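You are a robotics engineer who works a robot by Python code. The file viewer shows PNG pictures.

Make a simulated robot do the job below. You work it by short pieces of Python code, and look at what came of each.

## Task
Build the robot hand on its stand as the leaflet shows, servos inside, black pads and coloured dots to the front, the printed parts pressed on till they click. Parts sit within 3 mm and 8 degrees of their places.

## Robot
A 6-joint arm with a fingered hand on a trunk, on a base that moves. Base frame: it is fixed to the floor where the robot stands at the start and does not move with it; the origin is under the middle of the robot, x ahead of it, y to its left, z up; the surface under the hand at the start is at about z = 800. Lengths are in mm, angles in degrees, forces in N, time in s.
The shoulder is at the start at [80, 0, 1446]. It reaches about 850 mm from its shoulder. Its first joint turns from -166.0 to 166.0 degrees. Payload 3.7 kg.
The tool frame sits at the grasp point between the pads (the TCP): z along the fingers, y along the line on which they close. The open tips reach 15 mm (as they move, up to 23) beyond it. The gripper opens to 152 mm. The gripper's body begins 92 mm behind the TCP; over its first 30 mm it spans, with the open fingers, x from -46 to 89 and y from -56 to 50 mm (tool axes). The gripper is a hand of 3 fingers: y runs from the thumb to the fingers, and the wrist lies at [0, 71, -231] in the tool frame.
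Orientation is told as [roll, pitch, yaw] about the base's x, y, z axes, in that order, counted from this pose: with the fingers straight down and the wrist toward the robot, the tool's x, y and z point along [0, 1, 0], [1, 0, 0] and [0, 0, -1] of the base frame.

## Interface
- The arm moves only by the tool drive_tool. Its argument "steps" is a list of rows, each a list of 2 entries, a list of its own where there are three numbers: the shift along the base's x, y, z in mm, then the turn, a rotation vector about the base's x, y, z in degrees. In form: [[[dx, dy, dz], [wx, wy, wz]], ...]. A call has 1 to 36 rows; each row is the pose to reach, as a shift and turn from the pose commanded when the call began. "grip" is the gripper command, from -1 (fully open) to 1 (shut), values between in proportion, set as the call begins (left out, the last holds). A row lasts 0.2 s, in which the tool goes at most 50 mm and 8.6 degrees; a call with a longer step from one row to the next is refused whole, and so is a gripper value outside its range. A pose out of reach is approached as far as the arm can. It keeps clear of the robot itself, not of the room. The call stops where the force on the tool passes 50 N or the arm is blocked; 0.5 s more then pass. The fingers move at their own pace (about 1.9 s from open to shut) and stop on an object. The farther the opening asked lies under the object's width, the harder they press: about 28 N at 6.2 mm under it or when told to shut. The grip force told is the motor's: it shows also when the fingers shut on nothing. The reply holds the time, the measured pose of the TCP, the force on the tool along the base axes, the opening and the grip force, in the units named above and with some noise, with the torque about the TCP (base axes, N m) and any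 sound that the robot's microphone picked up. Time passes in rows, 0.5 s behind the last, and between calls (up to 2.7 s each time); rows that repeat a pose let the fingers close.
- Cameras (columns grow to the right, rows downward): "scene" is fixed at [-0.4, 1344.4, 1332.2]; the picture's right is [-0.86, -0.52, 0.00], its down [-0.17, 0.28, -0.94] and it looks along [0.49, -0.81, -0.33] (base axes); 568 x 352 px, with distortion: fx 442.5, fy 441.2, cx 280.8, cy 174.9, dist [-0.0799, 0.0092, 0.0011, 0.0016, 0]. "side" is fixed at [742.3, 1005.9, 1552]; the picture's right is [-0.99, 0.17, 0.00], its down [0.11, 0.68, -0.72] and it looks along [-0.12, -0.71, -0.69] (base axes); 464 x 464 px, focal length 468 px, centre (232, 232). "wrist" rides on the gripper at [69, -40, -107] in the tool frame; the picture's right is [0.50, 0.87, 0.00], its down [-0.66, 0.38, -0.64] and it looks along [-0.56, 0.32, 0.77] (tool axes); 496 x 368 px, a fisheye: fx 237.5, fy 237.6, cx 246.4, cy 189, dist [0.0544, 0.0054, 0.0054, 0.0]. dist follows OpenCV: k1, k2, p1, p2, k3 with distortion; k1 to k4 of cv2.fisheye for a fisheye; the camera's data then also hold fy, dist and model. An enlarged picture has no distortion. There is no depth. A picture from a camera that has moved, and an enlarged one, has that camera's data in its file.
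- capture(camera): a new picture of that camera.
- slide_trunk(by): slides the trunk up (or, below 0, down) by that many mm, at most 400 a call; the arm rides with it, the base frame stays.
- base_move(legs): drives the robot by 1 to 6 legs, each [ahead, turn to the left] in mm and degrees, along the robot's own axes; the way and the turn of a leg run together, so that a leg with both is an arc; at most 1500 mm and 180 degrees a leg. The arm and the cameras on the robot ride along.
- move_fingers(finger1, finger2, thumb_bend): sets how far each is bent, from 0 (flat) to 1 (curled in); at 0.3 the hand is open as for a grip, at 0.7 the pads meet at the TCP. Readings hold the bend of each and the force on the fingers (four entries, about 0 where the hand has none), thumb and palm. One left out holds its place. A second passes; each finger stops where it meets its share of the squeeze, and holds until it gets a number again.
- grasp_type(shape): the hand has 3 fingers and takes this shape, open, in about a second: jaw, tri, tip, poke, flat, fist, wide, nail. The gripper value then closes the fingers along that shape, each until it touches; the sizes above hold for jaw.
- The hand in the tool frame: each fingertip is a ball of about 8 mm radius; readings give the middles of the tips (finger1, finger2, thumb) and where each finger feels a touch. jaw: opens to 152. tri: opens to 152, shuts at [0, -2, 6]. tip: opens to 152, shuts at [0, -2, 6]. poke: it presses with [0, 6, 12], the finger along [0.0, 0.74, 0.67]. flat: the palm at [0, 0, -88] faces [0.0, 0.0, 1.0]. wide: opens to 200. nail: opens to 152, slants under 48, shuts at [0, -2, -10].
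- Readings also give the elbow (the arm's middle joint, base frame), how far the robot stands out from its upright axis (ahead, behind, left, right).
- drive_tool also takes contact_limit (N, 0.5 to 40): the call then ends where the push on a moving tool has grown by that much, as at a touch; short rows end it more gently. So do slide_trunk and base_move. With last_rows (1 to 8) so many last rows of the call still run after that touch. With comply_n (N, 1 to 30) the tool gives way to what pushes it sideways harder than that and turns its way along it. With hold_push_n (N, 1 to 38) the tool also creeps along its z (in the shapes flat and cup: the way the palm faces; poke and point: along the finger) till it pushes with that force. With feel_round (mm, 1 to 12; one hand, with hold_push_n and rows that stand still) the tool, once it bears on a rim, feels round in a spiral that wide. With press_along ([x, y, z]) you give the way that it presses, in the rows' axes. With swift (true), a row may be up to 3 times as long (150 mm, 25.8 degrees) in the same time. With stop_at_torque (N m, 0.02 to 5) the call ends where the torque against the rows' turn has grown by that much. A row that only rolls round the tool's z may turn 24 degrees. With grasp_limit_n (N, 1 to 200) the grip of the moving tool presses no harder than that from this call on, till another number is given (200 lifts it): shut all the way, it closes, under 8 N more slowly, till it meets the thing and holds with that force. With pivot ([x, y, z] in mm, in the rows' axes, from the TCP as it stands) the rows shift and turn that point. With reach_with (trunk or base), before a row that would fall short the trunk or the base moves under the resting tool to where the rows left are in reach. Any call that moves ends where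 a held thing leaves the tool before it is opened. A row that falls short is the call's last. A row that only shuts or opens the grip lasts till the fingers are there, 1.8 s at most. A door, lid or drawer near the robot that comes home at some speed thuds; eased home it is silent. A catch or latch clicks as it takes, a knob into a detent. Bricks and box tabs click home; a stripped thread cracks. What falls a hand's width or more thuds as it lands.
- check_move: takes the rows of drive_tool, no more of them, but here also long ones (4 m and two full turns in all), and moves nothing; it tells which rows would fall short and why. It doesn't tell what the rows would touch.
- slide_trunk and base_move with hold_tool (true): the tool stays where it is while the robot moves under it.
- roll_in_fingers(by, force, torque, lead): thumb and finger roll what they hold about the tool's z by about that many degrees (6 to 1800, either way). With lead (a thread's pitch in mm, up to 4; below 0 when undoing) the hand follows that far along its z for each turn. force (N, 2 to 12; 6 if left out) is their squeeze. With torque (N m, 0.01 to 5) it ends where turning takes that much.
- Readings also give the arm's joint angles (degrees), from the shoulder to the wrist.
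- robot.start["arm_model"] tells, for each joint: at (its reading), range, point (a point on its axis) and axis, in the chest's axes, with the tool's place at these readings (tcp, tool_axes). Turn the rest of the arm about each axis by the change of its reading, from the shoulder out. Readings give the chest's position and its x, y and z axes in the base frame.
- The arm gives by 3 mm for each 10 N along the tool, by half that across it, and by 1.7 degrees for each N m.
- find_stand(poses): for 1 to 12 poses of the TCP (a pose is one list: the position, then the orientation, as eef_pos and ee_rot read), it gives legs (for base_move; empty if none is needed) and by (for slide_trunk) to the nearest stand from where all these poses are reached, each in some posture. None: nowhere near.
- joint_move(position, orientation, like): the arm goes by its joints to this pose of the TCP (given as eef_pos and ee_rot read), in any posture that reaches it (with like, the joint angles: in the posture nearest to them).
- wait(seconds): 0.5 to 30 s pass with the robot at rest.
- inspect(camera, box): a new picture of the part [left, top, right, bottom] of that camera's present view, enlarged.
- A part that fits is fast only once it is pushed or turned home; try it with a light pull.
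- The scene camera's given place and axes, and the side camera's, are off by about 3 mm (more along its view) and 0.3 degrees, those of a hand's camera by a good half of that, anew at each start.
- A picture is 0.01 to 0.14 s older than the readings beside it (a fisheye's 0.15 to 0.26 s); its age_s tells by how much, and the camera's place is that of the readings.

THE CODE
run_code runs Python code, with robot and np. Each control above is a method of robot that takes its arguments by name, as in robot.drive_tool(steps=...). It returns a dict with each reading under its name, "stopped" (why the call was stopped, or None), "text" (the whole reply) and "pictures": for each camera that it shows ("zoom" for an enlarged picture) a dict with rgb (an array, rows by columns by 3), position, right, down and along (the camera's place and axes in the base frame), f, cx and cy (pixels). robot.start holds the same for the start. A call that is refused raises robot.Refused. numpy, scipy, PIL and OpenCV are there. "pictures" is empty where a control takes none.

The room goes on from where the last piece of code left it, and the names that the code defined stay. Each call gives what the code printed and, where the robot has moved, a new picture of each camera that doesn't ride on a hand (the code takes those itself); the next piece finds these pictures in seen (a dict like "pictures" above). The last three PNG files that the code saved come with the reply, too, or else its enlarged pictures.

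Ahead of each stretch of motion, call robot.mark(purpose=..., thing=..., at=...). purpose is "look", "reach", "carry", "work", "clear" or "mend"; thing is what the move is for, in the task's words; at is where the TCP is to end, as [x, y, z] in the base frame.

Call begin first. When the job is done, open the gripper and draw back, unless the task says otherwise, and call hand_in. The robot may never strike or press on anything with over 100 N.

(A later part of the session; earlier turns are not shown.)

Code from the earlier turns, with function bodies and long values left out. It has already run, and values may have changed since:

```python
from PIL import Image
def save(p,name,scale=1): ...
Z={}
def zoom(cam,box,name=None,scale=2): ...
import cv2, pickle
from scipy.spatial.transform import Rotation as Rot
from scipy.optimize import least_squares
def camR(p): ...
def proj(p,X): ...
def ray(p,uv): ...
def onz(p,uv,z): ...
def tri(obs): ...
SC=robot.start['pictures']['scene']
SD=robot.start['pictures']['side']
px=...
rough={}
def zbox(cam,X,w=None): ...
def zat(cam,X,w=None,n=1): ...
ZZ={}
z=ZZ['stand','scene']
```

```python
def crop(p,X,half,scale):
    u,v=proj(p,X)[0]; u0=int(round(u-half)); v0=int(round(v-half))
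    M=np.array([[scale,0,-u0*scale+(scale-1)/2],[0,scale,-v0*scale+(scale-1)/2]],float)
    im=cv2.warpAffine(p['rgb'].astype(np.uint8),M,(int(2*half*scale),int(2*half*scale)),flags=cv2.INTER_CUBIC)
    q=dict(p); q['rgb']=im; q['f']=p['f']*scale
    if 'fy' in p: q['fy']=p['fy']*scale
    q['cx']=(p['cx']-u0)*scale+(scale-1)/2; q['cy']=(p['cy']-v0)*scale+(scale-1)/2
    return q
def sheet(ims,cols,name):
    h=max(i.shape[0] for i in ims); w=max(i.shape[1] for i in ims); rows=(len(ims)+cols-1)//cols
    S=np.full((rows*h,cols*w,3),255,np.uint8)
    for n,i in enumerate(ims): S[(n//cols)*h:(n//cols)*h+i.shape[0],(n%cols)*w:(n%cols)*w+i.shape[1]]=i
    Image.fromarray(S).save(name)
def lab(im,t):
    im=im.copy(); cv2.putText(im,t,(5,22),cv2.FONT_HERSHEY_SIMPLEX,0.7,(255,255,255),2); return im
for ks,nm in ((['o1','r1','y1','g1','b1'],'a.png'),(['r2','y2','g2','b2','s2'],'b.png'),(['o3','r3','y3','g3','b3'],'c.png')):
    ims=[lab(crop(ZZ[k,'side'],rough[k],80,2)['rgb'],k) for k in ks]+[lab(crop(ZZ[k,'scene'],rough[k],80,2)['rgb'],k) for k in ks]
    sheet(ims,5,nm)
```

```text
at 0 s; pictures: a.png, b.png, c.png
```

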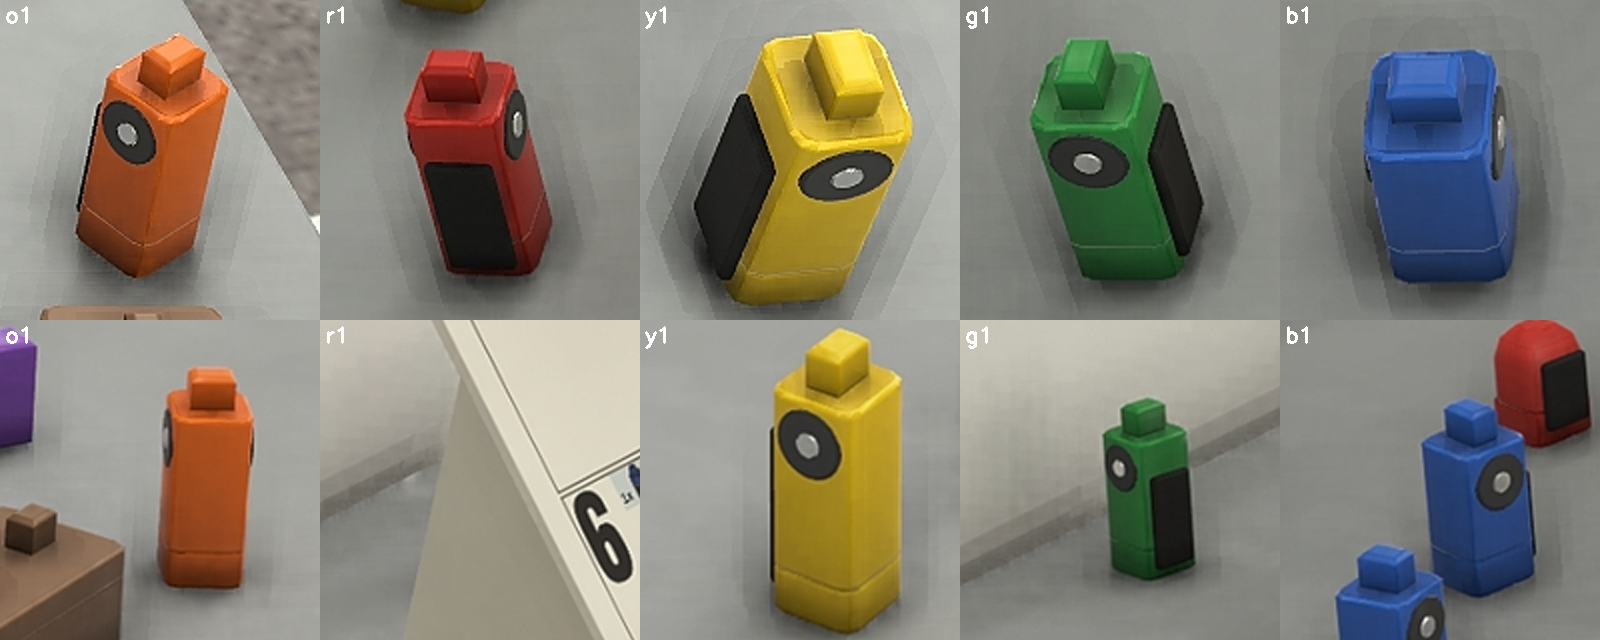

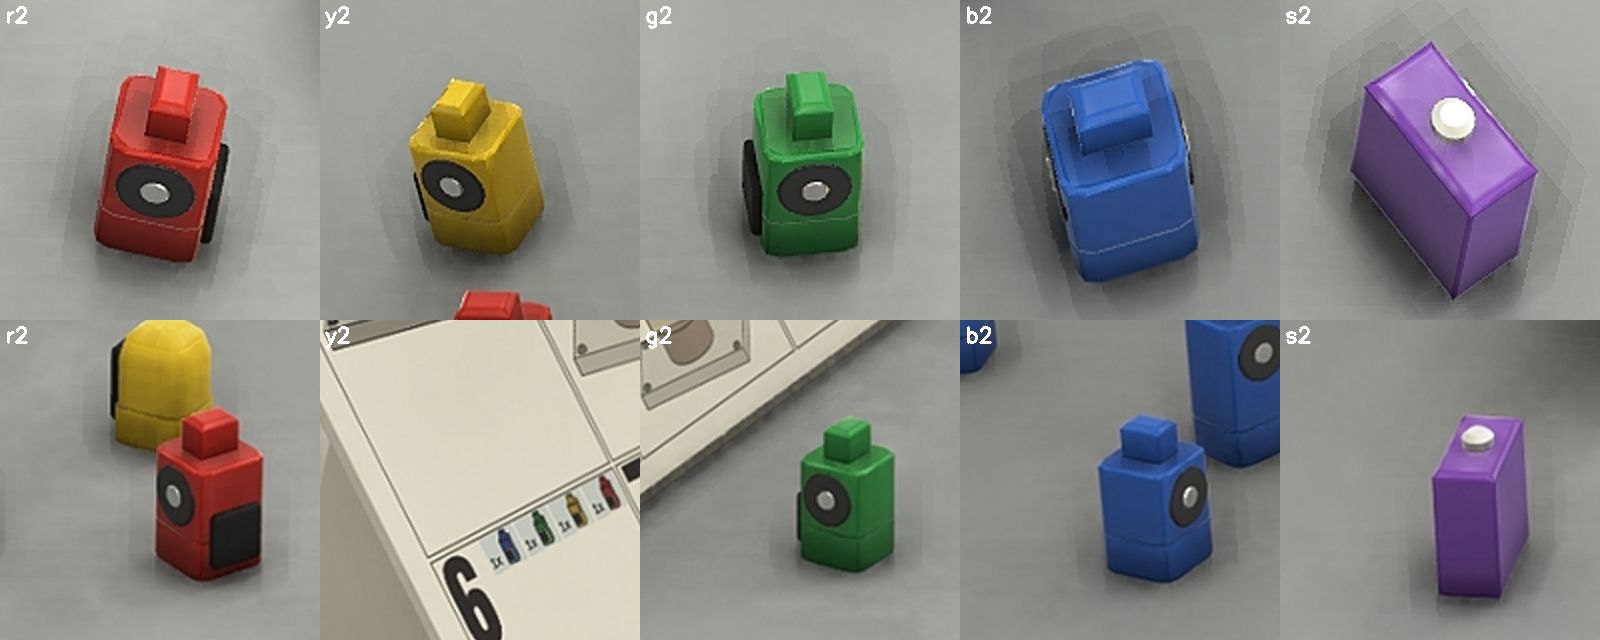

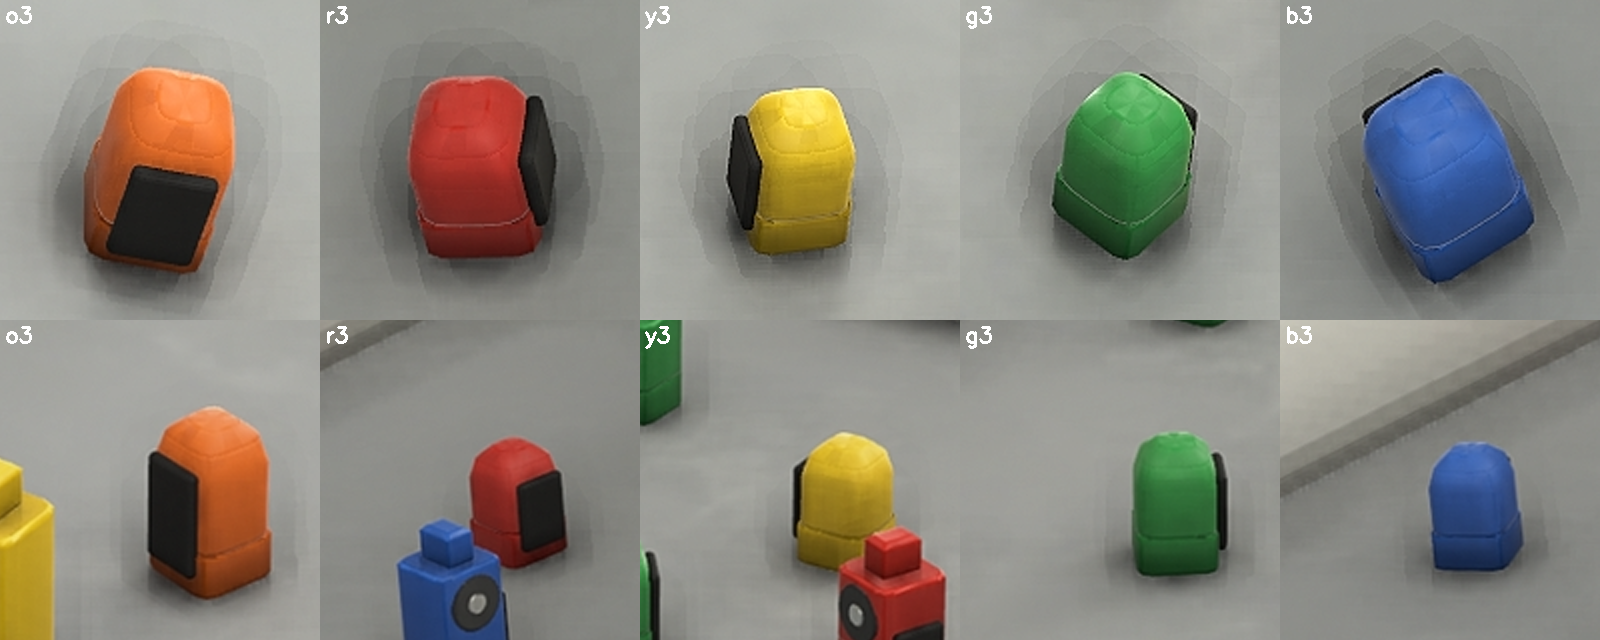

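```python
src=r'''
import numpy as np, cv2
from scipy.ndimage import map_coordinates, gaussian_filter
def rr(a,b,c,x0=0,y0=0):
    a/=2;b/=2
    P=[(a,-b+c),(a,b-c),(a-c,b),(-a+c,b),(-a,b-c),(-a,-b+c),(-a+c,-b),(a-c,-b)] if c>0 else [(a,-b),(a,b),(-a,b),(-a,-b)]
    return np.array(P,float)+[x0,y0]
def circ(r,n=24,x0=0,y0=0):
    t=np.arange(n)*2*np.pi/n; return np.c_[r*np.cos(t)+x0,r*np.sin(t)+y0]
def loft(rings,mode='all',hollow=False):
    # rings: list of (poly,z) ; convex solid
    n=len(rings[0][0]); V=np.vstack([np.c_[p,np.full(n,z)] for p,z in rings]); F=[list(range(n))[::-1],list(range((len(rings)-1)*n,len(rings)*n))]
    for r in range(len(rings)-1):
        for i in range(n): j=(i+1)%n; F.append([r*n+i,r*n+j,(r+1)*n+j,(r+1)*n+i])
    return dict(V=V,F=F,mode=mode)
def prism(p,z0,z1,mode='all'): return loft([(p,z0),(p,z1)],mode)
def curve(P,nrm,closed=True): return dict(V=np.array(P,float),curve=True,nrm=np.array(nrm,float),closed=closed)
def xf(s,R,t):
    s=dict(s); s['V']=s['V']@R.T+t
    if 'nrm' in s: s['nrm']=R@s['nrm']
    return s
def planes(s):
    V=s['V'];c=V.mean(0);N=[];D=[]
    for f in s['F']:
        P=V[f]; n=np.cross(P-P.mean(0),np.roll(P,-1,0)-P.mean(0)).sum(0); n/=np.linalg.norm(n)+1e-12
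        if n@(P.mean(0)-c)<0: n=-n
        N.append(n);D.append(n@P.mean(0))
    return np.array(N),np.array(D)
def occl(P,C,N,D,eps=0.15):
    d=C-P; num=(D-eps)[None]-P@N.T; den=d@N.T
    with np.errstate(divide='ignore',invalid='ignore'): t=num/den
    lo=np.where(den<0,t,-np.inf).max(1); hi=np.where(den>0,t,np.inf).min(1)
    return (np.maximum(lo,0)<np.minimum(hi,1))
def samples(solids,p,step=3,occ=(),spheres=()):
    C=p['position']; out=[]; PL=[None if s.get('curve') else planes(s) for s in solids]; OP=[planes(s) for s in occ if not s.get('curve')]
    off=np.cumsum([0]+[len(s['V']) for s in solids]); V=np.vstack([s['V'] for s in solids]); UV=proj(p,V)
    for k,s in enumerate(solids):
        E=[]
        if s.get('curve'):
            v=C-s['V'].mean(0)
            if s['nrm']@v/np.linalg.norm(v)<0.25: continue
            n=len(s['V']); E=[(i,(i+1)%n) for i in range(n if s['closed'] else n-1)]
        else:
            if s['mode']=='occ': continue
            N,D=PL[k]; fr=(N@C-D)>0; ed={}
            for fi,f in enumerate(s['F']):
                for a,b in zip(f,f[1:]+f[:1]): ed.setdefault((min(a,b),max(a,b)),[]).append(fi)
            for e,fs in ed.items():
                if len(fs)<2: continue
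                nf=int(fr[fs[0]])+int(fr[fs[1]])
                if nf==1 or (nf==2 and s['mode']=='all' and N[fs[0]]@N[fs[1]]<0.3): E.append(e)
        for a,b in E:
            L=np.linalg.norm(UV[off[k]+a]-UV[off[k]+b]); m=max(1,int(L/step))
            if L<0.8: continue
            for t in (np.arange(m)+.5)/m: out.append((off[k]+a,off[k]+b,t,k))
    if not out: return np.zeros(0,int),np.zeros(0,int),np.zeros(0),np.zeros((0,2)),np.zeros((0,2))
    o=np.array(out); A=o[:,0].astype(int);B=o[:,1].astype(int);T=o[:,2];K=o[:,3].astype(int)
    P=V[A]*(1-T[:,None])+V[B]*T[:,None]; vis=np.ones(len(P),bool)
    for k,pl in enumerate(PL):
        if pl is not None: vis&=~(occl(P,C,*pl)&(K!=k))
    for pl in OP: vis&=~occl(P,C,*pl,eps=-0.7)
    for c,r in spheres:
        d=C-P; t=np.clip(((c-P)*d).sum(1)/(d*d).sum(1),0,1); vis&=np.linalg.norm(P+t[:,None]*d-c,axis=1)>r
    uv=proj(p,P); tn=proj(p,P+0.01*(V[B]-V[A]))-uv; tn/=np.linalg.norm(tn,axis=1)[:,None]+1e-12
    h,w=p['rgb'].shape[:2]; vis&=(uv[:,0]>3)&(uv[:,0]<w-4)&(uv[:,1]>3)&(uv[:,1]<h-4)
    if 'mask' in p:
        ii=np.clip(uv.round().astype(int),0,[w-1,h-1]); vis&=~p['mask'][ii[:,1],ii[:,0]]
    return A[vis],B[vis],T[vis],uv[vis],np.c_[-tn[:,1],tn[:,0]][vis]
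def labimg(p):
    if '_lab' not in p:
        L=cv2.cvtColor(p['rgb'].astype(np.float32)/255,cv2.COLOR_RGB2LAB)
        p['_lab']=gaussian_filter(L,(0.7,0.7,0))
    return p['_lab']
def search(p,uv,nr,R):
    L=labimg(p); s=np.arange(-R-1,R+1.01,0.25); tn=np.c_[nr[:,1],-nr[:,0]]; pr=0
    for o in (-1,0,1):
        Q=uv[:,None]+s[None,:,None]*nr[:,None]+o*tn[:,None]
        pr=pr+np.stack([map_coordinates(L[...,c],[Q[...,1],Q[...,0]],order=1,mode='nearest') for c in range(3)],-1)/3
    g=np.linalg.norm(pr[:,4:]-pr[:,:-4],axis=-1); s=s[2:-2]
    pk=np.zeros_like(g,bool); pk[:,1:-1]=(g[:,1:-1]>=g[:,:-2])&(g[:,1:-1]>g[:,2:])
    sc=np.where(pk,np.sqrt(g)*np.exp(-0.5*(s/(0.8*R))**2),0); i=np.clip(sc.argmax(1),1,len(s)-2); r=np.arange(len(i))
    a,b,c=g[r,i-1],g[r,i],g[r,i+1]; d=np.clip(0.5*(a-c)/np.minimum(a-2*b+c,-1e-9),-1,1)
    w=np.clip((b-1.2)/6,0,1)*(sc.max(1)>0)
    return uv+(s[i]+0.25*d)[:,None]*nr,w
def draw(solids,p,X,half,scale=3,occ=(),spheres=(),col=(0,255,255)):
    q=crop(p,X,half,scale); q.pop('_lab',None); q.pop('mask',None); A,B,T,uv,nr=samples(solids,q,5,occ,spheres); im=q['rgb'].copy()
    for u in uv: cv2.circle(im,(int(round(u[0]*16)),int(round(u[1]*16))),13,col,-1,cv2.LINE_AA,4)
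    return im
def efit(model,par,free,pics,Rs=(8,5,3,2,2),camf=None,prior=None,occ=(),spheres=(),verbose=False,step=3):
    par=dict(par); camf=camf or (lambda p,par:p); info=None
    for R in Rs:
        S=model(par); cor=[]
        for p in pics:
            labimg(p); q=camf(p,par); A,B,T,uv,nr=samples(S,q,step,occ,spheres)
            if len(A)==0: continue
            m,w=search(q,uv,nr,R*p.get('rs',1)); cor.append((p,A,B,T,m,nr,w*p.get('w',1)))
        def res(x):
            pp=dict(par); pp.update(zip(free,x)); V=np.vstack([s['V'] for s in model(pp)]); r=[]
            for p,A,B,T,m,nr,w in cor:
                r.append((((proj(camf(p,pp),V[A]*(1-T[:,None])+V[B]*T[:,None])-m)*nr).sum(1))*np.sqrt(w)/p.get('rs',1))
            if prior: r.append(np.array([np.full(20,(pp[k]-v)/s*0.1) for k,(v,s) in prior.items()]).ravel())
            return np.concatenate(r)
        x0=np.array([par[k] for k in free],float)
        o=least_squares(lambda d:res(x0+d),np.zeros(len(free)),loss='cauchy',f_scale=max(0.5,R/4),jac=lambda d:np.stack([(res(x0+d+1e-3*e)-res(x0+d))/1e-3 for e in np.eye(len(free))],1),max_nfev=12)
        par.update(zip(free,x0+o.x)); info=(float(np.median(np.abs(o.fun))),float(np.mean(np.abs(o.fun)<0.7)),len(o.fun))
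    par['_q']=info
    return par
def Rz(a): return Rot.from_euler('z',a,degrees=True).as_matrix()
def poseR(q): return Rot.from_rotvec(np.radians([q.get('tx',0),q.get('ty',0),0])).as_matrix()@Rz(q['yaw'])
def place(S,q): R=poseR(q); t=np.array([q['x'],q['y'],q['z']]); return [xf(s,R,t) for s in S]
'''
exec(src); open('lib1.py','w').write(src)
# quick triangulation of hand-picked points (2x pictures)
def h(u,v): return ((u-0.5)/2,(v-0.5)/2)
a,b=ZZ['stand','side'],ZZ['stand','scene']
for n,pa,pb in [('plate c front-left',(803,709),(684,530)),('plate back-left',(303,787),(313,458)),('plate front-right',(591,237),(890,329)),
  ('key fl',(526,393),(616,275)),('key bl',(438,385),(570,256)),('key fl bottom',(523,440),(616,311)),('plate fl bottom',(800,750),(684,570))]:
    print(n,*tri([(a,h(*pa)),(b,h(*pb))]))
for pa in [(136,302),(303,787),(803,709),(591,237)]: print(onz(a,h(*pa),810))
save(ZZ['palm','scene'],'a.png',2);save(ZZ['bar','side'],'b.png',2);save(ZZ['bar','scene'],'c.png',2)
```

```text
plate c front-left [489.34 236.65 799.53] [2.7504722020436514, 2.7504722020436265]
plate back-left [589.73 242.43 799.3 ] [2.22297883919599, 2.222978839195994]
plate front-right [498.04  85.72 799.41] [2.9349410255183805, 2.93494102551839]
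key fl [534.85 182.   840.16] [2.1660097105266902, 2.166009710526679]
key bl [551.07 176.01 839.92] [2.531397325095868, 2.5313973250958495]
key fl bottom [534.8  182.72 829.77] [3.0891667509429994, 3.089166750943034]
plate fl bottom [489.03 236.68 788.69] [2.952008999375622, 2.952008999375509]
[601.29 108.16 810.  ]
[593.22 256.03 810.  ]
[494.75 250.76 810.  ]
[503.48 102.72 810.  ]
at 0 s; pictures: a.png, b.png, c.png
```

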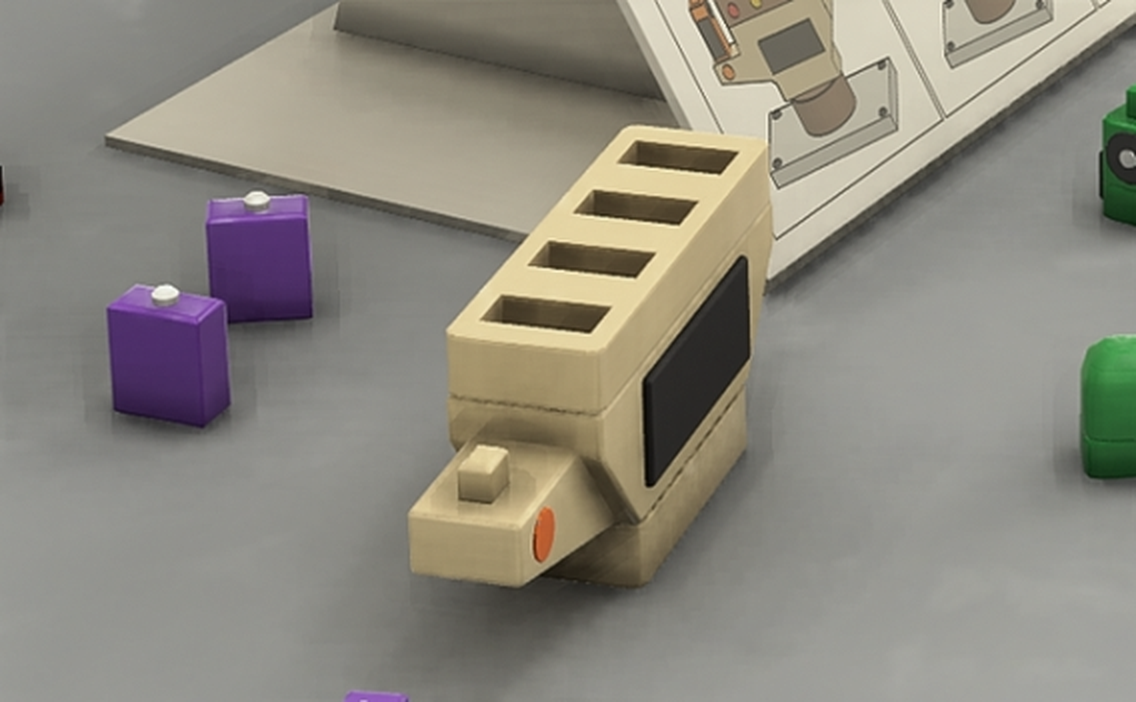

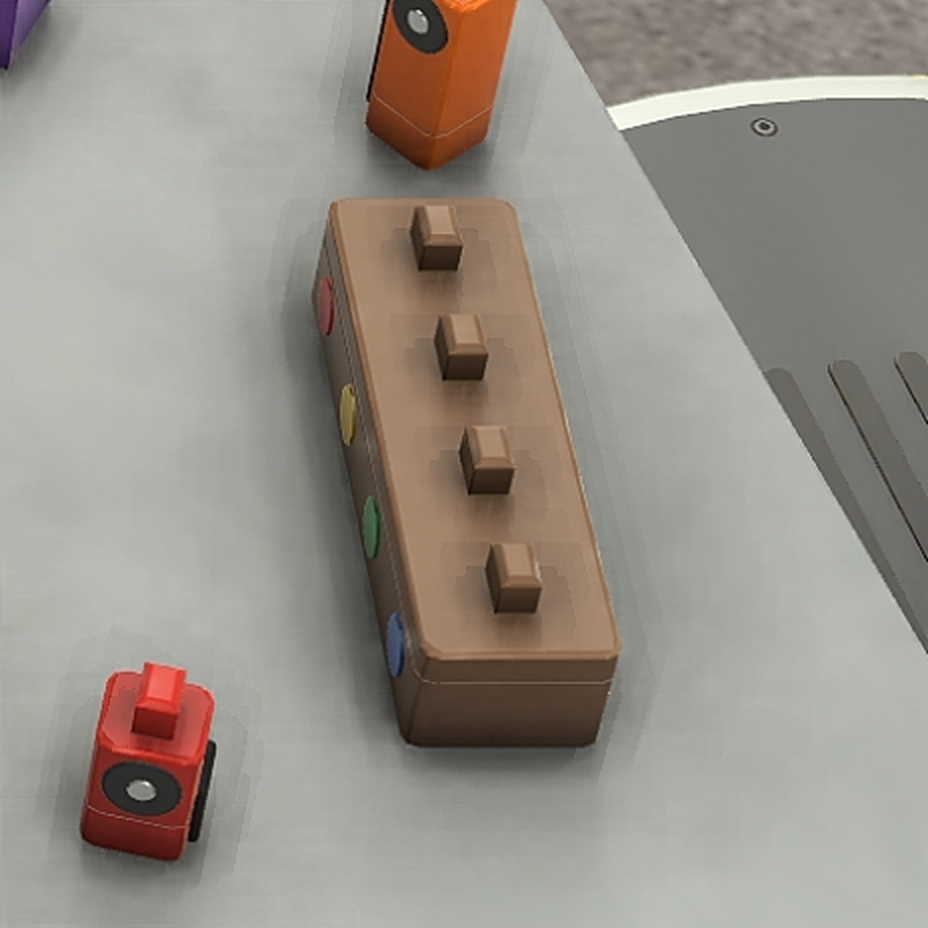

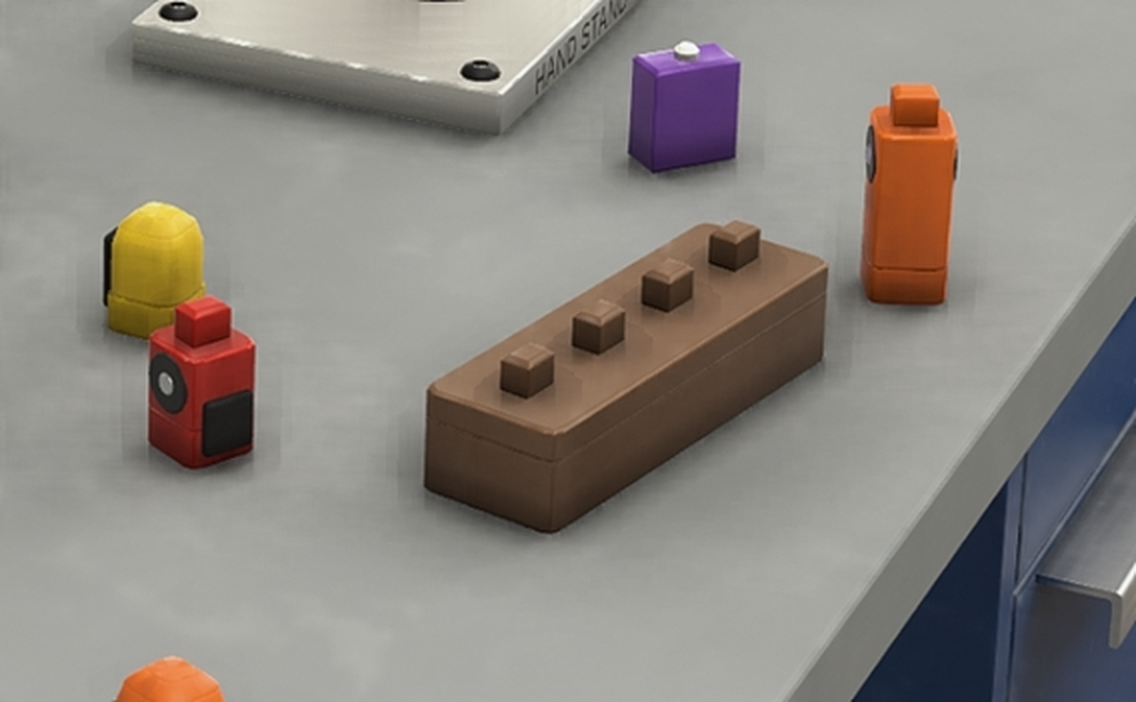

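```python
R0=np.array([[0,1,0],[1,0,0],[0,0,-1.]]).T
def toolR(rot): return Rot.from_euler('xyz',rot,degrees=True).as_matrix()@R0
def tips(r): return np.array(r['fingertips'])@toolR(r['ee_rot']).T+np.array(r['eef_pos'])
r=robot.capture(camera='wrist'); print(r['text']); print(r.keys())
T0=tips(robot.start); print(T0)
H0={c:zat(c,T0.mean(0)+[0,0,10],n=3) for c in ('scene','side')}
ims=[]
for c in H0:
    for t in T0:
        q=crop(H0[c],t,50,4); im=q['rgb'].copy(); u=proj(q,t)[0]; cv2.circle(im,tuple(u.round().astype(int)),int(8*q['f']/np.linalg.norm(t-q['position'])),(255,0,0),1); ims.append(im)
sheet(ims,3,'a.png')
save(H0['side'],'b.png',2)
z=zoom('wrist',[255,0,415,119],'c.png',2); print({k:v for k,v in z.items() if k!='rgb'})
```

```text
taken
dict_keys(['stopped', 'text', 'taken', 'pictures'])
[[581.17  84.77 917.8 ]
 [580.53 -61.03 918.  ]
 [454.9   11.25 918.  ]]
{'position': array([ 498.5,   81.2, 1030.5]), 'right': array([ 0.87,  0.5 , -0.  ]), 'down': array([ 0.38, -0.66,  0.64]), 'along': array([ 0.32, -0.56, -0.76]), 'f': 495.2, 'cx': -18.6, 'cy': 610.8, 'age_s': 0.207}
at 0 s; pictures: a.png, b.png, c.png
```

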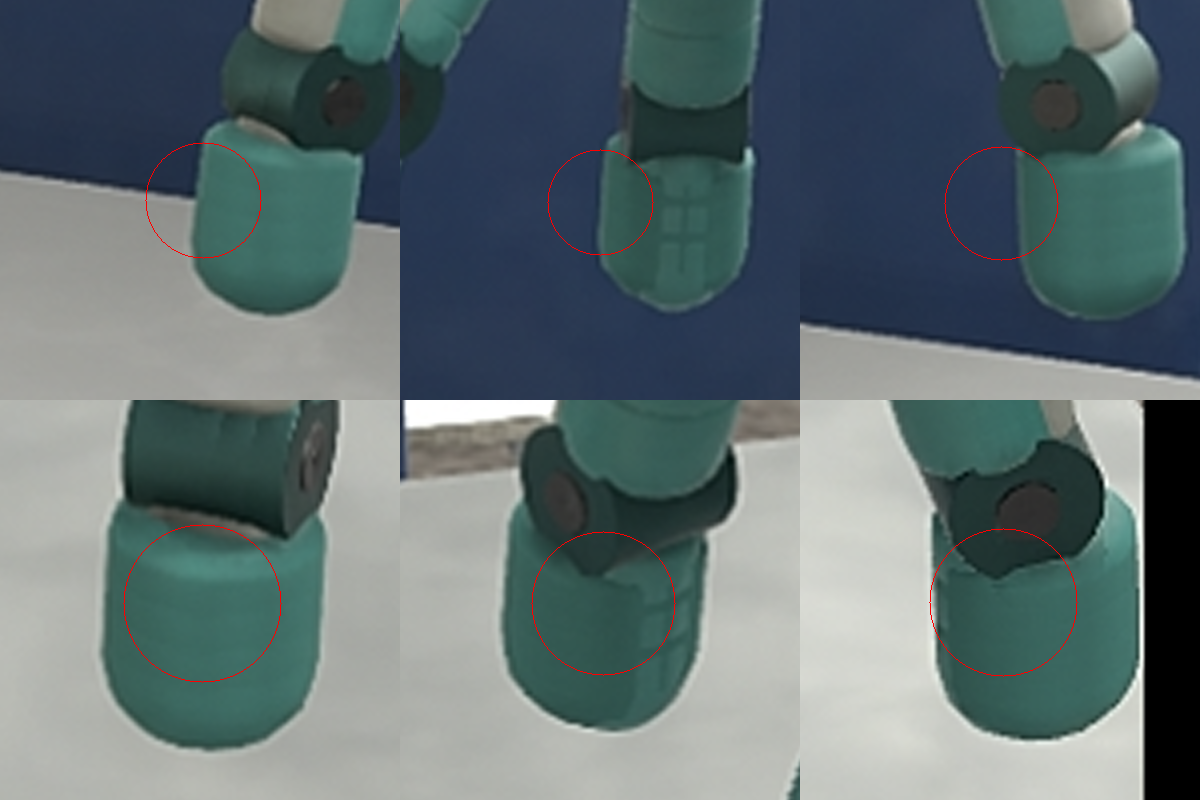

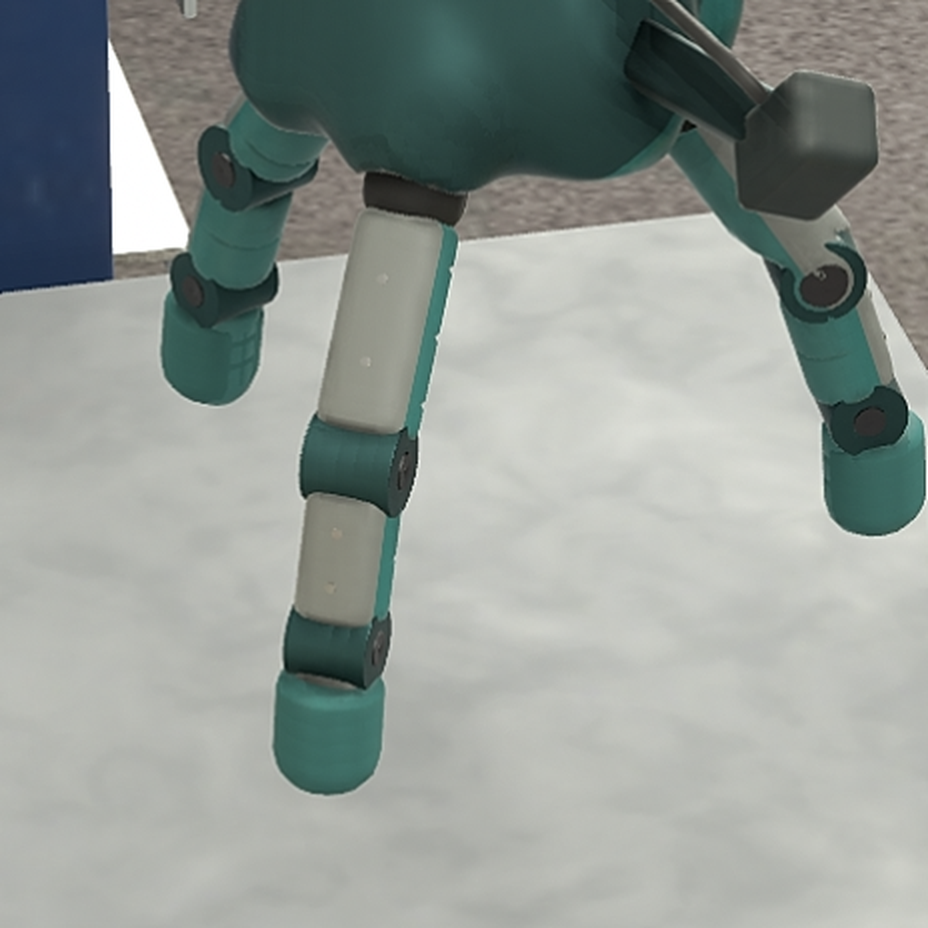

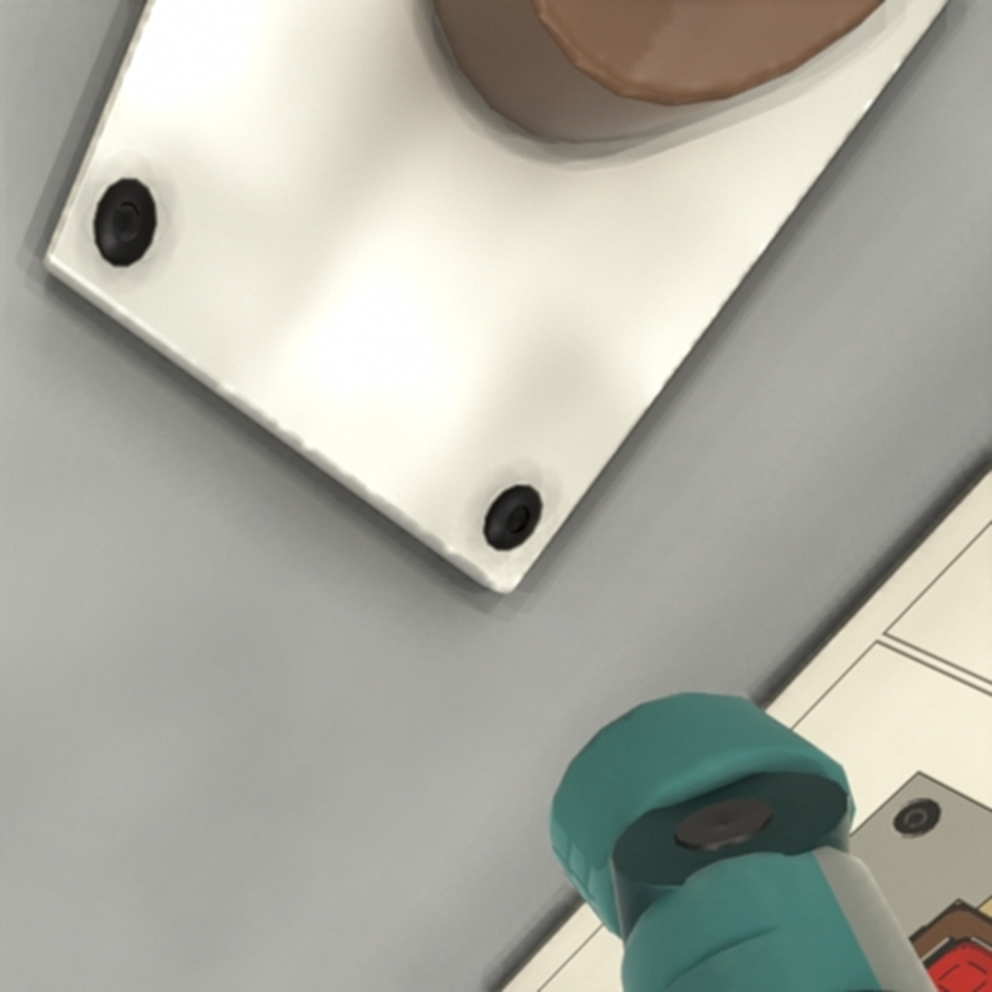

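```python
W0z=Z['c.png']
CAL={'scene':np.zeros(6),'side':np.zeros(6),'wrist':np.zeros(6)}
def which(p):
    if np.linalg.norm(p['position']-SC['position'])<1: return 'scene'
    if np.linalg.norm(p['position']-SD['position'])<1: return 'side'
    return 'wrist'
def corr(p,cal=None):
    d=(cal or CAL)[which(p)]; R=camR(p); q=dict(p)
    q['position']=p['position']+d[:3]@R
    R2=Rot.from_rotvec(np.radians(d[3:])).as_matrix().T@R
    q['right'],q['down'],q['along']=R2
    return q
a,b=ZZ['stand','side'],ZZ['stand','scene']; pa_,pb_=ZZ['palm','side'],ZZ['palm','scene']
OB=[]
for u,v in [((803,709),(684,530)),((303,787),(313,458)),((591,237),(890,329)),((748,683),(662,505)),((335,748),(359,446))]: OB.append([(a,h(*u)),(b,h(*v))])
OB.append([(a,h(565,263)),(b,h(848,330)),(W0z,h(126,222))]); OB.append([(a,h(183,318)),(W0z,h(513,517))])
for u,v in [((485,545),(502,295)),((632,486),(612,306)),((674,551),(592,333)),((528,614),(480,320)),((236,137),(635,141)),((377,85),(739,152)),((412,143),(722,175)),((273,198),(617,163))]: OB.append([(pa_,h(*u)),(pb_,h(*v))])
for k,u,v in [('y1',(207,178),(167,125)),('g1',(127,162),(158,147)),('b1',(221,133),(222,162)),('o1',(127,133),(166,120)),('r2',(154,192),(173,175)),('g2',(176,190),(186,179)),('s2',(174,117),(198,116))]:
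    OB.append([(crop(ZZ[k,'side'],rough[k],80,2),u),(crop(ZZ[k,'scene'],rough[k],80,2),v)])
TO=[[(crop(H0['scene'],T0[i],50,4),u),(crop(H0['side'],T0[i],50,4),v)] for i,(u,v) in enumerate([((272,236),(211,241)),((273,236),(204,231)),((301,237),(237,237))])]
X0=np.array([tri(o)[0] for o in OB])
sig={'scene':[3,3,5,.3,.3,.3],'side':[3,3,5,.3,.3,.3],'wrist':[1.7,1.7,2.5,.17,.17,.17]}
def mmres(p,uv,X):
    return (proj(p,X)[0]-uv)*np.linalg.norm(X-p['position'])/p['f']
def res(x):
    cal={k:x[6*i:6*i+6] for i,k in enumerate(CAL)}; X=x[20:].reshape(-1,3); r=[cal[k]/sig[k] for k in cal]
    for o,P in zip(OB,X):
        for p,uv in o: r.append(mmres(corr(p,cal),uv,P)/0.3)
    for o,t in zip(TO,T0):
        d=(t-T0.mean(0)); d/=np.linalg.norm(d)
        for p,uv in o: r.append(mmres(corr(p,cal),uv,t+d*x[18]+[0,0,x[19]])/0.5)
    r.append([(x[19]-2)/2]); r.append((X[0:3,2]-X[0:3,2].mean())/.3); r.append((X[3:7,2]-X[3:7,2].mean())/.3); r.append((X[7:15,2]-X[7:15,2].mean())/.3)
    return np.concatenate(r)
o=least_squares(res,np.r_[np.zeros(18),3,2,X0.ravel()])
for i,k in enumerate(CAL): CAL[k]=o.x[6*i:6*i+6]
print(CAL,o.x[18:20]); print(o.x[20:].reshape(-1,3)); print(np.abs(o.fun).max(),np.sqrt(np.mean(o.fun**2)))
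print(np.sqrt(np.diag(np.linalg.inv(o.jac.T@o.jac)))[:26])
```

```text
{'scene': array([-3.13, -0.6 ,  3.38,  0.27, -0.29,  0.19]), 'side': array([-0.01,  0.45, -3.03,  0.21, -0.06, -0.08]), 'wrist': array([-0.32,  1.35,  2.27, -0.07,  0.01, -0.02])} [2.04 1.64]
[[494.72 247.04 811.64]
 [593.93 253.19 811.78]
 [503.71  97.9  811.83]
 [504.03 239.86 813.39]
 [585.93 244.55 813.33]
 [511.54 107.97 813.52]
 [593.43 112.22 813.31]
 [620.75 561.94 865.19]
 [597.7  555.5  865.35]
 [594.16 567.24 865.21]
 [617.09 574.16 865.29]
 [643.35 484.08 865.22]
 [620.15 477.69 865.27]
 [616.79 489.27 865.09]
 [639.69 496.11 865.21]
 [423.05 644.94 837.43]
 [942.97 331.26 833.76]
 [794.85 552.88 828.32]
 [387.46 281.43 833.28]
 [485.03 438.22 818.43]
 [599.68 346.9  818.92]
 [578.67 662.57 830.1 ]]
1.1014902560813686 0.3984447564893646
[2.29 2.12 3.87 0.09 0.09 0.11 2.24 2.12 3.22 0.11 0.11 0.11 0.75 1.11 1.38 0.16 0.16 0.16 0.34 1.48 0.53 0.92 1.54 0.56 0.95 1.55]
at 0 s; pictures: none, as the robot has not moved
```

```python
def peg(q,z,y0=0,x0=0):
    a,b,hh,c=q['pa'],q['pb'],q['ph'],q['pc']
    return loft([(rr(a,b,0,x0,y0),z),(rr(a,b,0,x0,y0),z+hh-c),(rr(a-2*c,b-2*c,0,x0,y0),z+hh)])
def m_link(q):
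    a,b,H,c=q['a'],q['b'],q['h'],q['c']
    S=[prism(rr(a,b,c),0,H),peg(q,H)]
    S.append(prism(rr(q['pt'],q['pw'],0,a/2+q['pt']/2),q['p0'],H-q['p1'],'sil'))
    for s in (1,-1):
        C=circ(q['dr'],20); S.append(curve(np.c_[C[:,0],np.full(20,s*(b/2+q['dt'])),C[:,1]+H-q['dz']],[0,s,0]))
    return place(S,q)
DL=dict(a=17,b=19,c=1.8,pa=7,pb=10,ph=8,pc=1.2,pt=2,pw=14,p0=3,p1=13,dr=7,dt=0.5,dz=8)
P={}
init=dict(o1=(-45,40),r1=(85,40),y1=(20,44),g1=(170,41),b1=(-80,36),r2=(165,26),y2=(-10,27),g2=(10,26),b2=(-70,24))
def pics(k): return [corr(ZZ[k,c]) for c in (('side',) if k in('r1','y2') else ('side','scene'))]
def colcent(k,p,X,half=70):
    # centroid of saturated pixels near the projected rough place
    hs=cv2.cvtColor(p['rgb'],cv2.COLOR_RGB2HSV); m=(hs[...,1]>110).astype(np.uint8); n,l,st,ce=cv2.connectedComponentsWithStats(m)
    u=proj(p,X)[0]; i=min([i for i in range(1,n) if st[i,4]>800],key=lambda i:np.linalg.norm(ce[i]-u)); return st[i,:2]+st[i,2:4]/2
ims=[]
for k,(yw,H) in init.items():
    ps=pics(k); c=onz(ps[0],colcent(k,ZZ[k,'side'],rough[k]),801+(H+5)/2)
    best=None
    for dy in (-12,0,12):
        q=efit(m_link,dict(DL,x=c[0],y=c[1],z=801,yaw=yw+dy,h=H),['x','y','yaw','h'],ps,Rs=(8,5,3))
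        if best is None or q['_q'][0]<best['_q'][0]: best=q
    P[k]=best; print(k,[round(best[n],1) for n in('x','y','yaw','h')],best['_q'])
def ctr(q,dz=20): return np.array([q['x'],q['y'],q['z']+dz])
def show(ks,name,model,half=70,dz=22,scale=2.5):
    sheet([lab(draw(model(P[k]),corr(ZZ[k,c]),ctr(P[k],dz),half,scale),k) for c in('side','scene') for k in ks],len(ks),name)
show(['o1','r1','y1','g1','b1'],'a.png',m_link); show(['r2','y2','g2','b2'],'b.png',m_link,dz=15)
```

```text
o1 [np.float64(379.3), np.float64(277.2), np.float64(-67.4), np.float64(41.1)] (0.6424273475043026, 0.5555555555555556, 315)
r1 [np.float64(915.5), np.float64(190.5), np.float64(86.4), np.float64(39.5)] (0.5005806638852797, 0.6095238095238096, 210)
y1 [np.float64(421.3), np.float64(636.3), np.float64(45.1), np.float64(44.1)] (0.23875471502675505, 0.6318897637795275, 508)
g1 [np.float64(941.8), np.float64(320.8), np.float64(173.5), np.float64(40.1)] (0.5158549627797621, 0.6151761517615176, 369)
b1 [np.float64(805.2), np.float64(550.4), np.float64(-81.4), np.float64(34.8)] (0.47529306664577076, 0.6198830409356725, 342)
r2 [np.float64(480.9), np.float64(429.2), np.float64(157.6), np.float64(25.4)] (0.6657337988137763, 0.5186246418338109, 349)
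y2 [np.float64(927.4), np.float64(110.1), np.float64(-22.0), np.float64(25.3)] (0.36898044114258344, 0.7254901960784313, 153)
g2 [np.float64(599.6), np.float64(336.8), np.float64(-2.6), np.float64(25.5)] (0.5653791689123834, 0.5732899022801303, 307)
b2 [np.float64(780.9), np.float64(603.5), np.float64(-80.6), np.float64(26.2)] (0.6418451286392857, 0.5277777777777778, 324)
at 0 s; pictures: a.png, b.png
```

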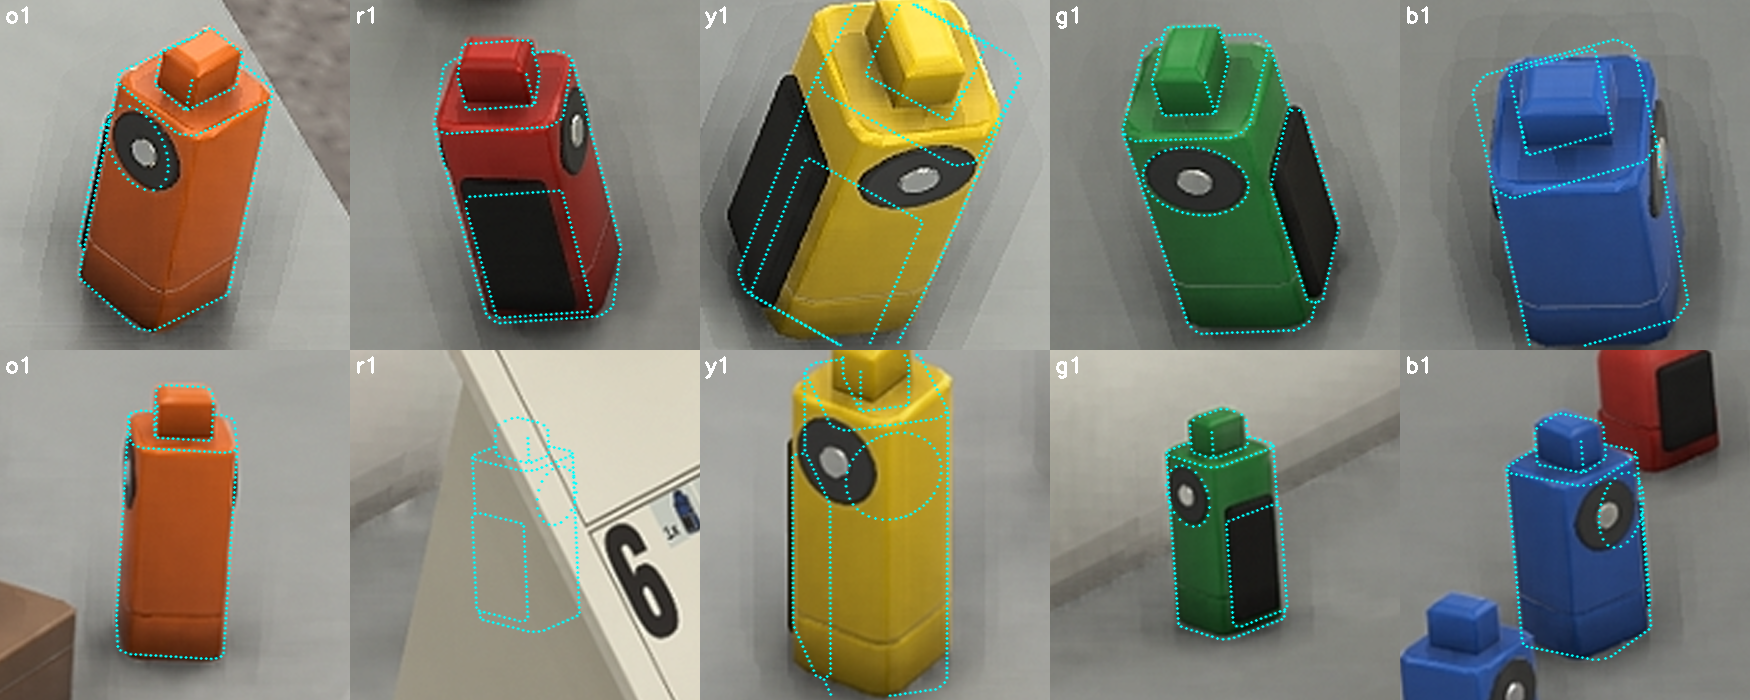

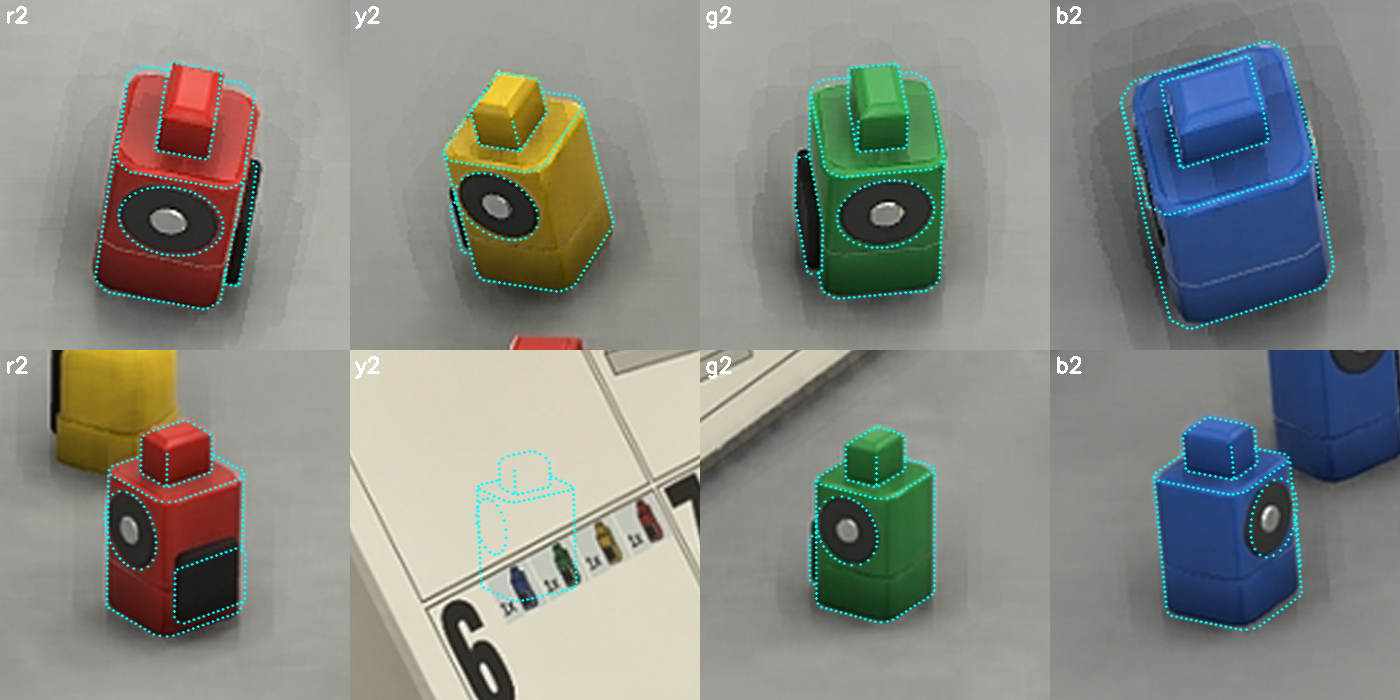

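```python
dims=['a','b','c','pa','pb','ph','pt','pw','p0','p1','dr','dz']
P['y1'].update(yaw=0,x=422.5,y=635.5,h=44); P['b1'].update(yaw=-100,x=804.5,y=551.5,h=35); P['o1'].update(yaw=-60)
for k in ['y1','b1','o1']: P[k]=efit(m_link,P[k],['x','y','yaw','h'],pics(k),Rs=(6,4,3,2))
out=[]
for k in ['r2','g2','g1','y1','b2','o1','b1']:
    q=efit(m_link,P[k],['x','y','z','yaw','h']+dims,pics(k),Rs=(4,3,2,1.5),prior={n:(DL[n],1.5) for n in dims})
    print(k,' '.join(f"{n}={q[n]:.1f}" for n in ['x','y','z','yaw','h']+dims),np.array(q['_q'])); out.append([q[n] for n in dims]); P[k]=q
print(dict(zip(dims,np.median(out,0).round(2))))
show(['o1','r1','y1','g1','b1'],'a.png',m_link)
```

```text
r2 x=480.9 y=429.7 z=801.0 yaw=154.8 h=25.0 a=17.9 b=17.7 c=1.9 pa=6.8 pb=9.7 ph=8.8 pt=1.7 pw=12.5 p0=3.3 p1=10.1 dr=6.8 dz=7.4 [  0.09   0.95 617.  ]
g2 x=599.5 y=337.2 z=801.2 yaw=-2.5 h=25.0 a=17.8 b=17.8 c=2.2 pa=7.0 pb=9.0 ph=9.0 pt=1.8 pw=12.2 p0=3.2 p1=9.9 dr=6.8 dz=7.5 [  0.08   0.95 551.  ]
g1 x=941.4 y=321.7 z=802.0 yaw=170.7 h=39.3 a=17.4 b=17.4 c=1.8 pa=6.8 pb=9.8 ph=8.6 pt=1.7 pw=12.4 p0=3.1 p1=10.0 dr=6.8 dz=7.8 [  0.1    0.97 621.  ]
y1 x=422.5 y=635.4 z=801.0 yaw=-3.5 h=44.3 a=17.7 b=17.4 c=1.7 pa=6.8 pb=9.8 ph=8.7 pt=1.6 pw=12.4 p0=2.8 p1=10.0 dr=6.8 dz=7.8 [  0.11   0.92 729.  ]
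b2 x=780.5 y=604.0 z=801.8 yaw=-82.0 h=26.5 a=16.6 b=17.8 c=1.4 pa=6.8 pb=10.0 ph=7.5 pt=1.4 pw=13.6 p0=3.0 p1=13.0 dr=6.8 dz=8.8 [  0.08   0.91 563.  ]
o1 x=379.3 y=277.3 z=800.2 yaw=-61.3 h=42.0 a=16.6 b=17.1 c=0.8 pa=7.1 pb=9.7 ph=8.1 pt=2.1 pw=12.4 p0=3.6 p1=10.4 dr=6.8 dz=8.4 [  0.1    0.92 559.  ]
b1 x=804.2 y=551.6 z=801.8 yaw=-98.0 h=35.3 a=16.7 b=17.4 c=1.1 pa=6.9 pb=10.0 ph=8.8 pt=1.6 pw=13.7 p0=4.0 p1=13.3 dr=6.8 dz=8.7 [  0.09   0.92 584.  ]
{'a': np.float64(17.45), 'b': np.float64(17.45), 'c': np.float64(1.67), 'pa': np.float64(6.82), 'pb': np.float64(9.78), 'ph': np.float64(8.69), 'pt': np.float64(1.68), 'pw': np.float64(12.45), 'p0': np.float64(3.16), 'p1': np.float64(10.11), 'dr': np.float64(6.8), 'dz': np.float64(7.82)}
at 0 s; pictures: a.png
```

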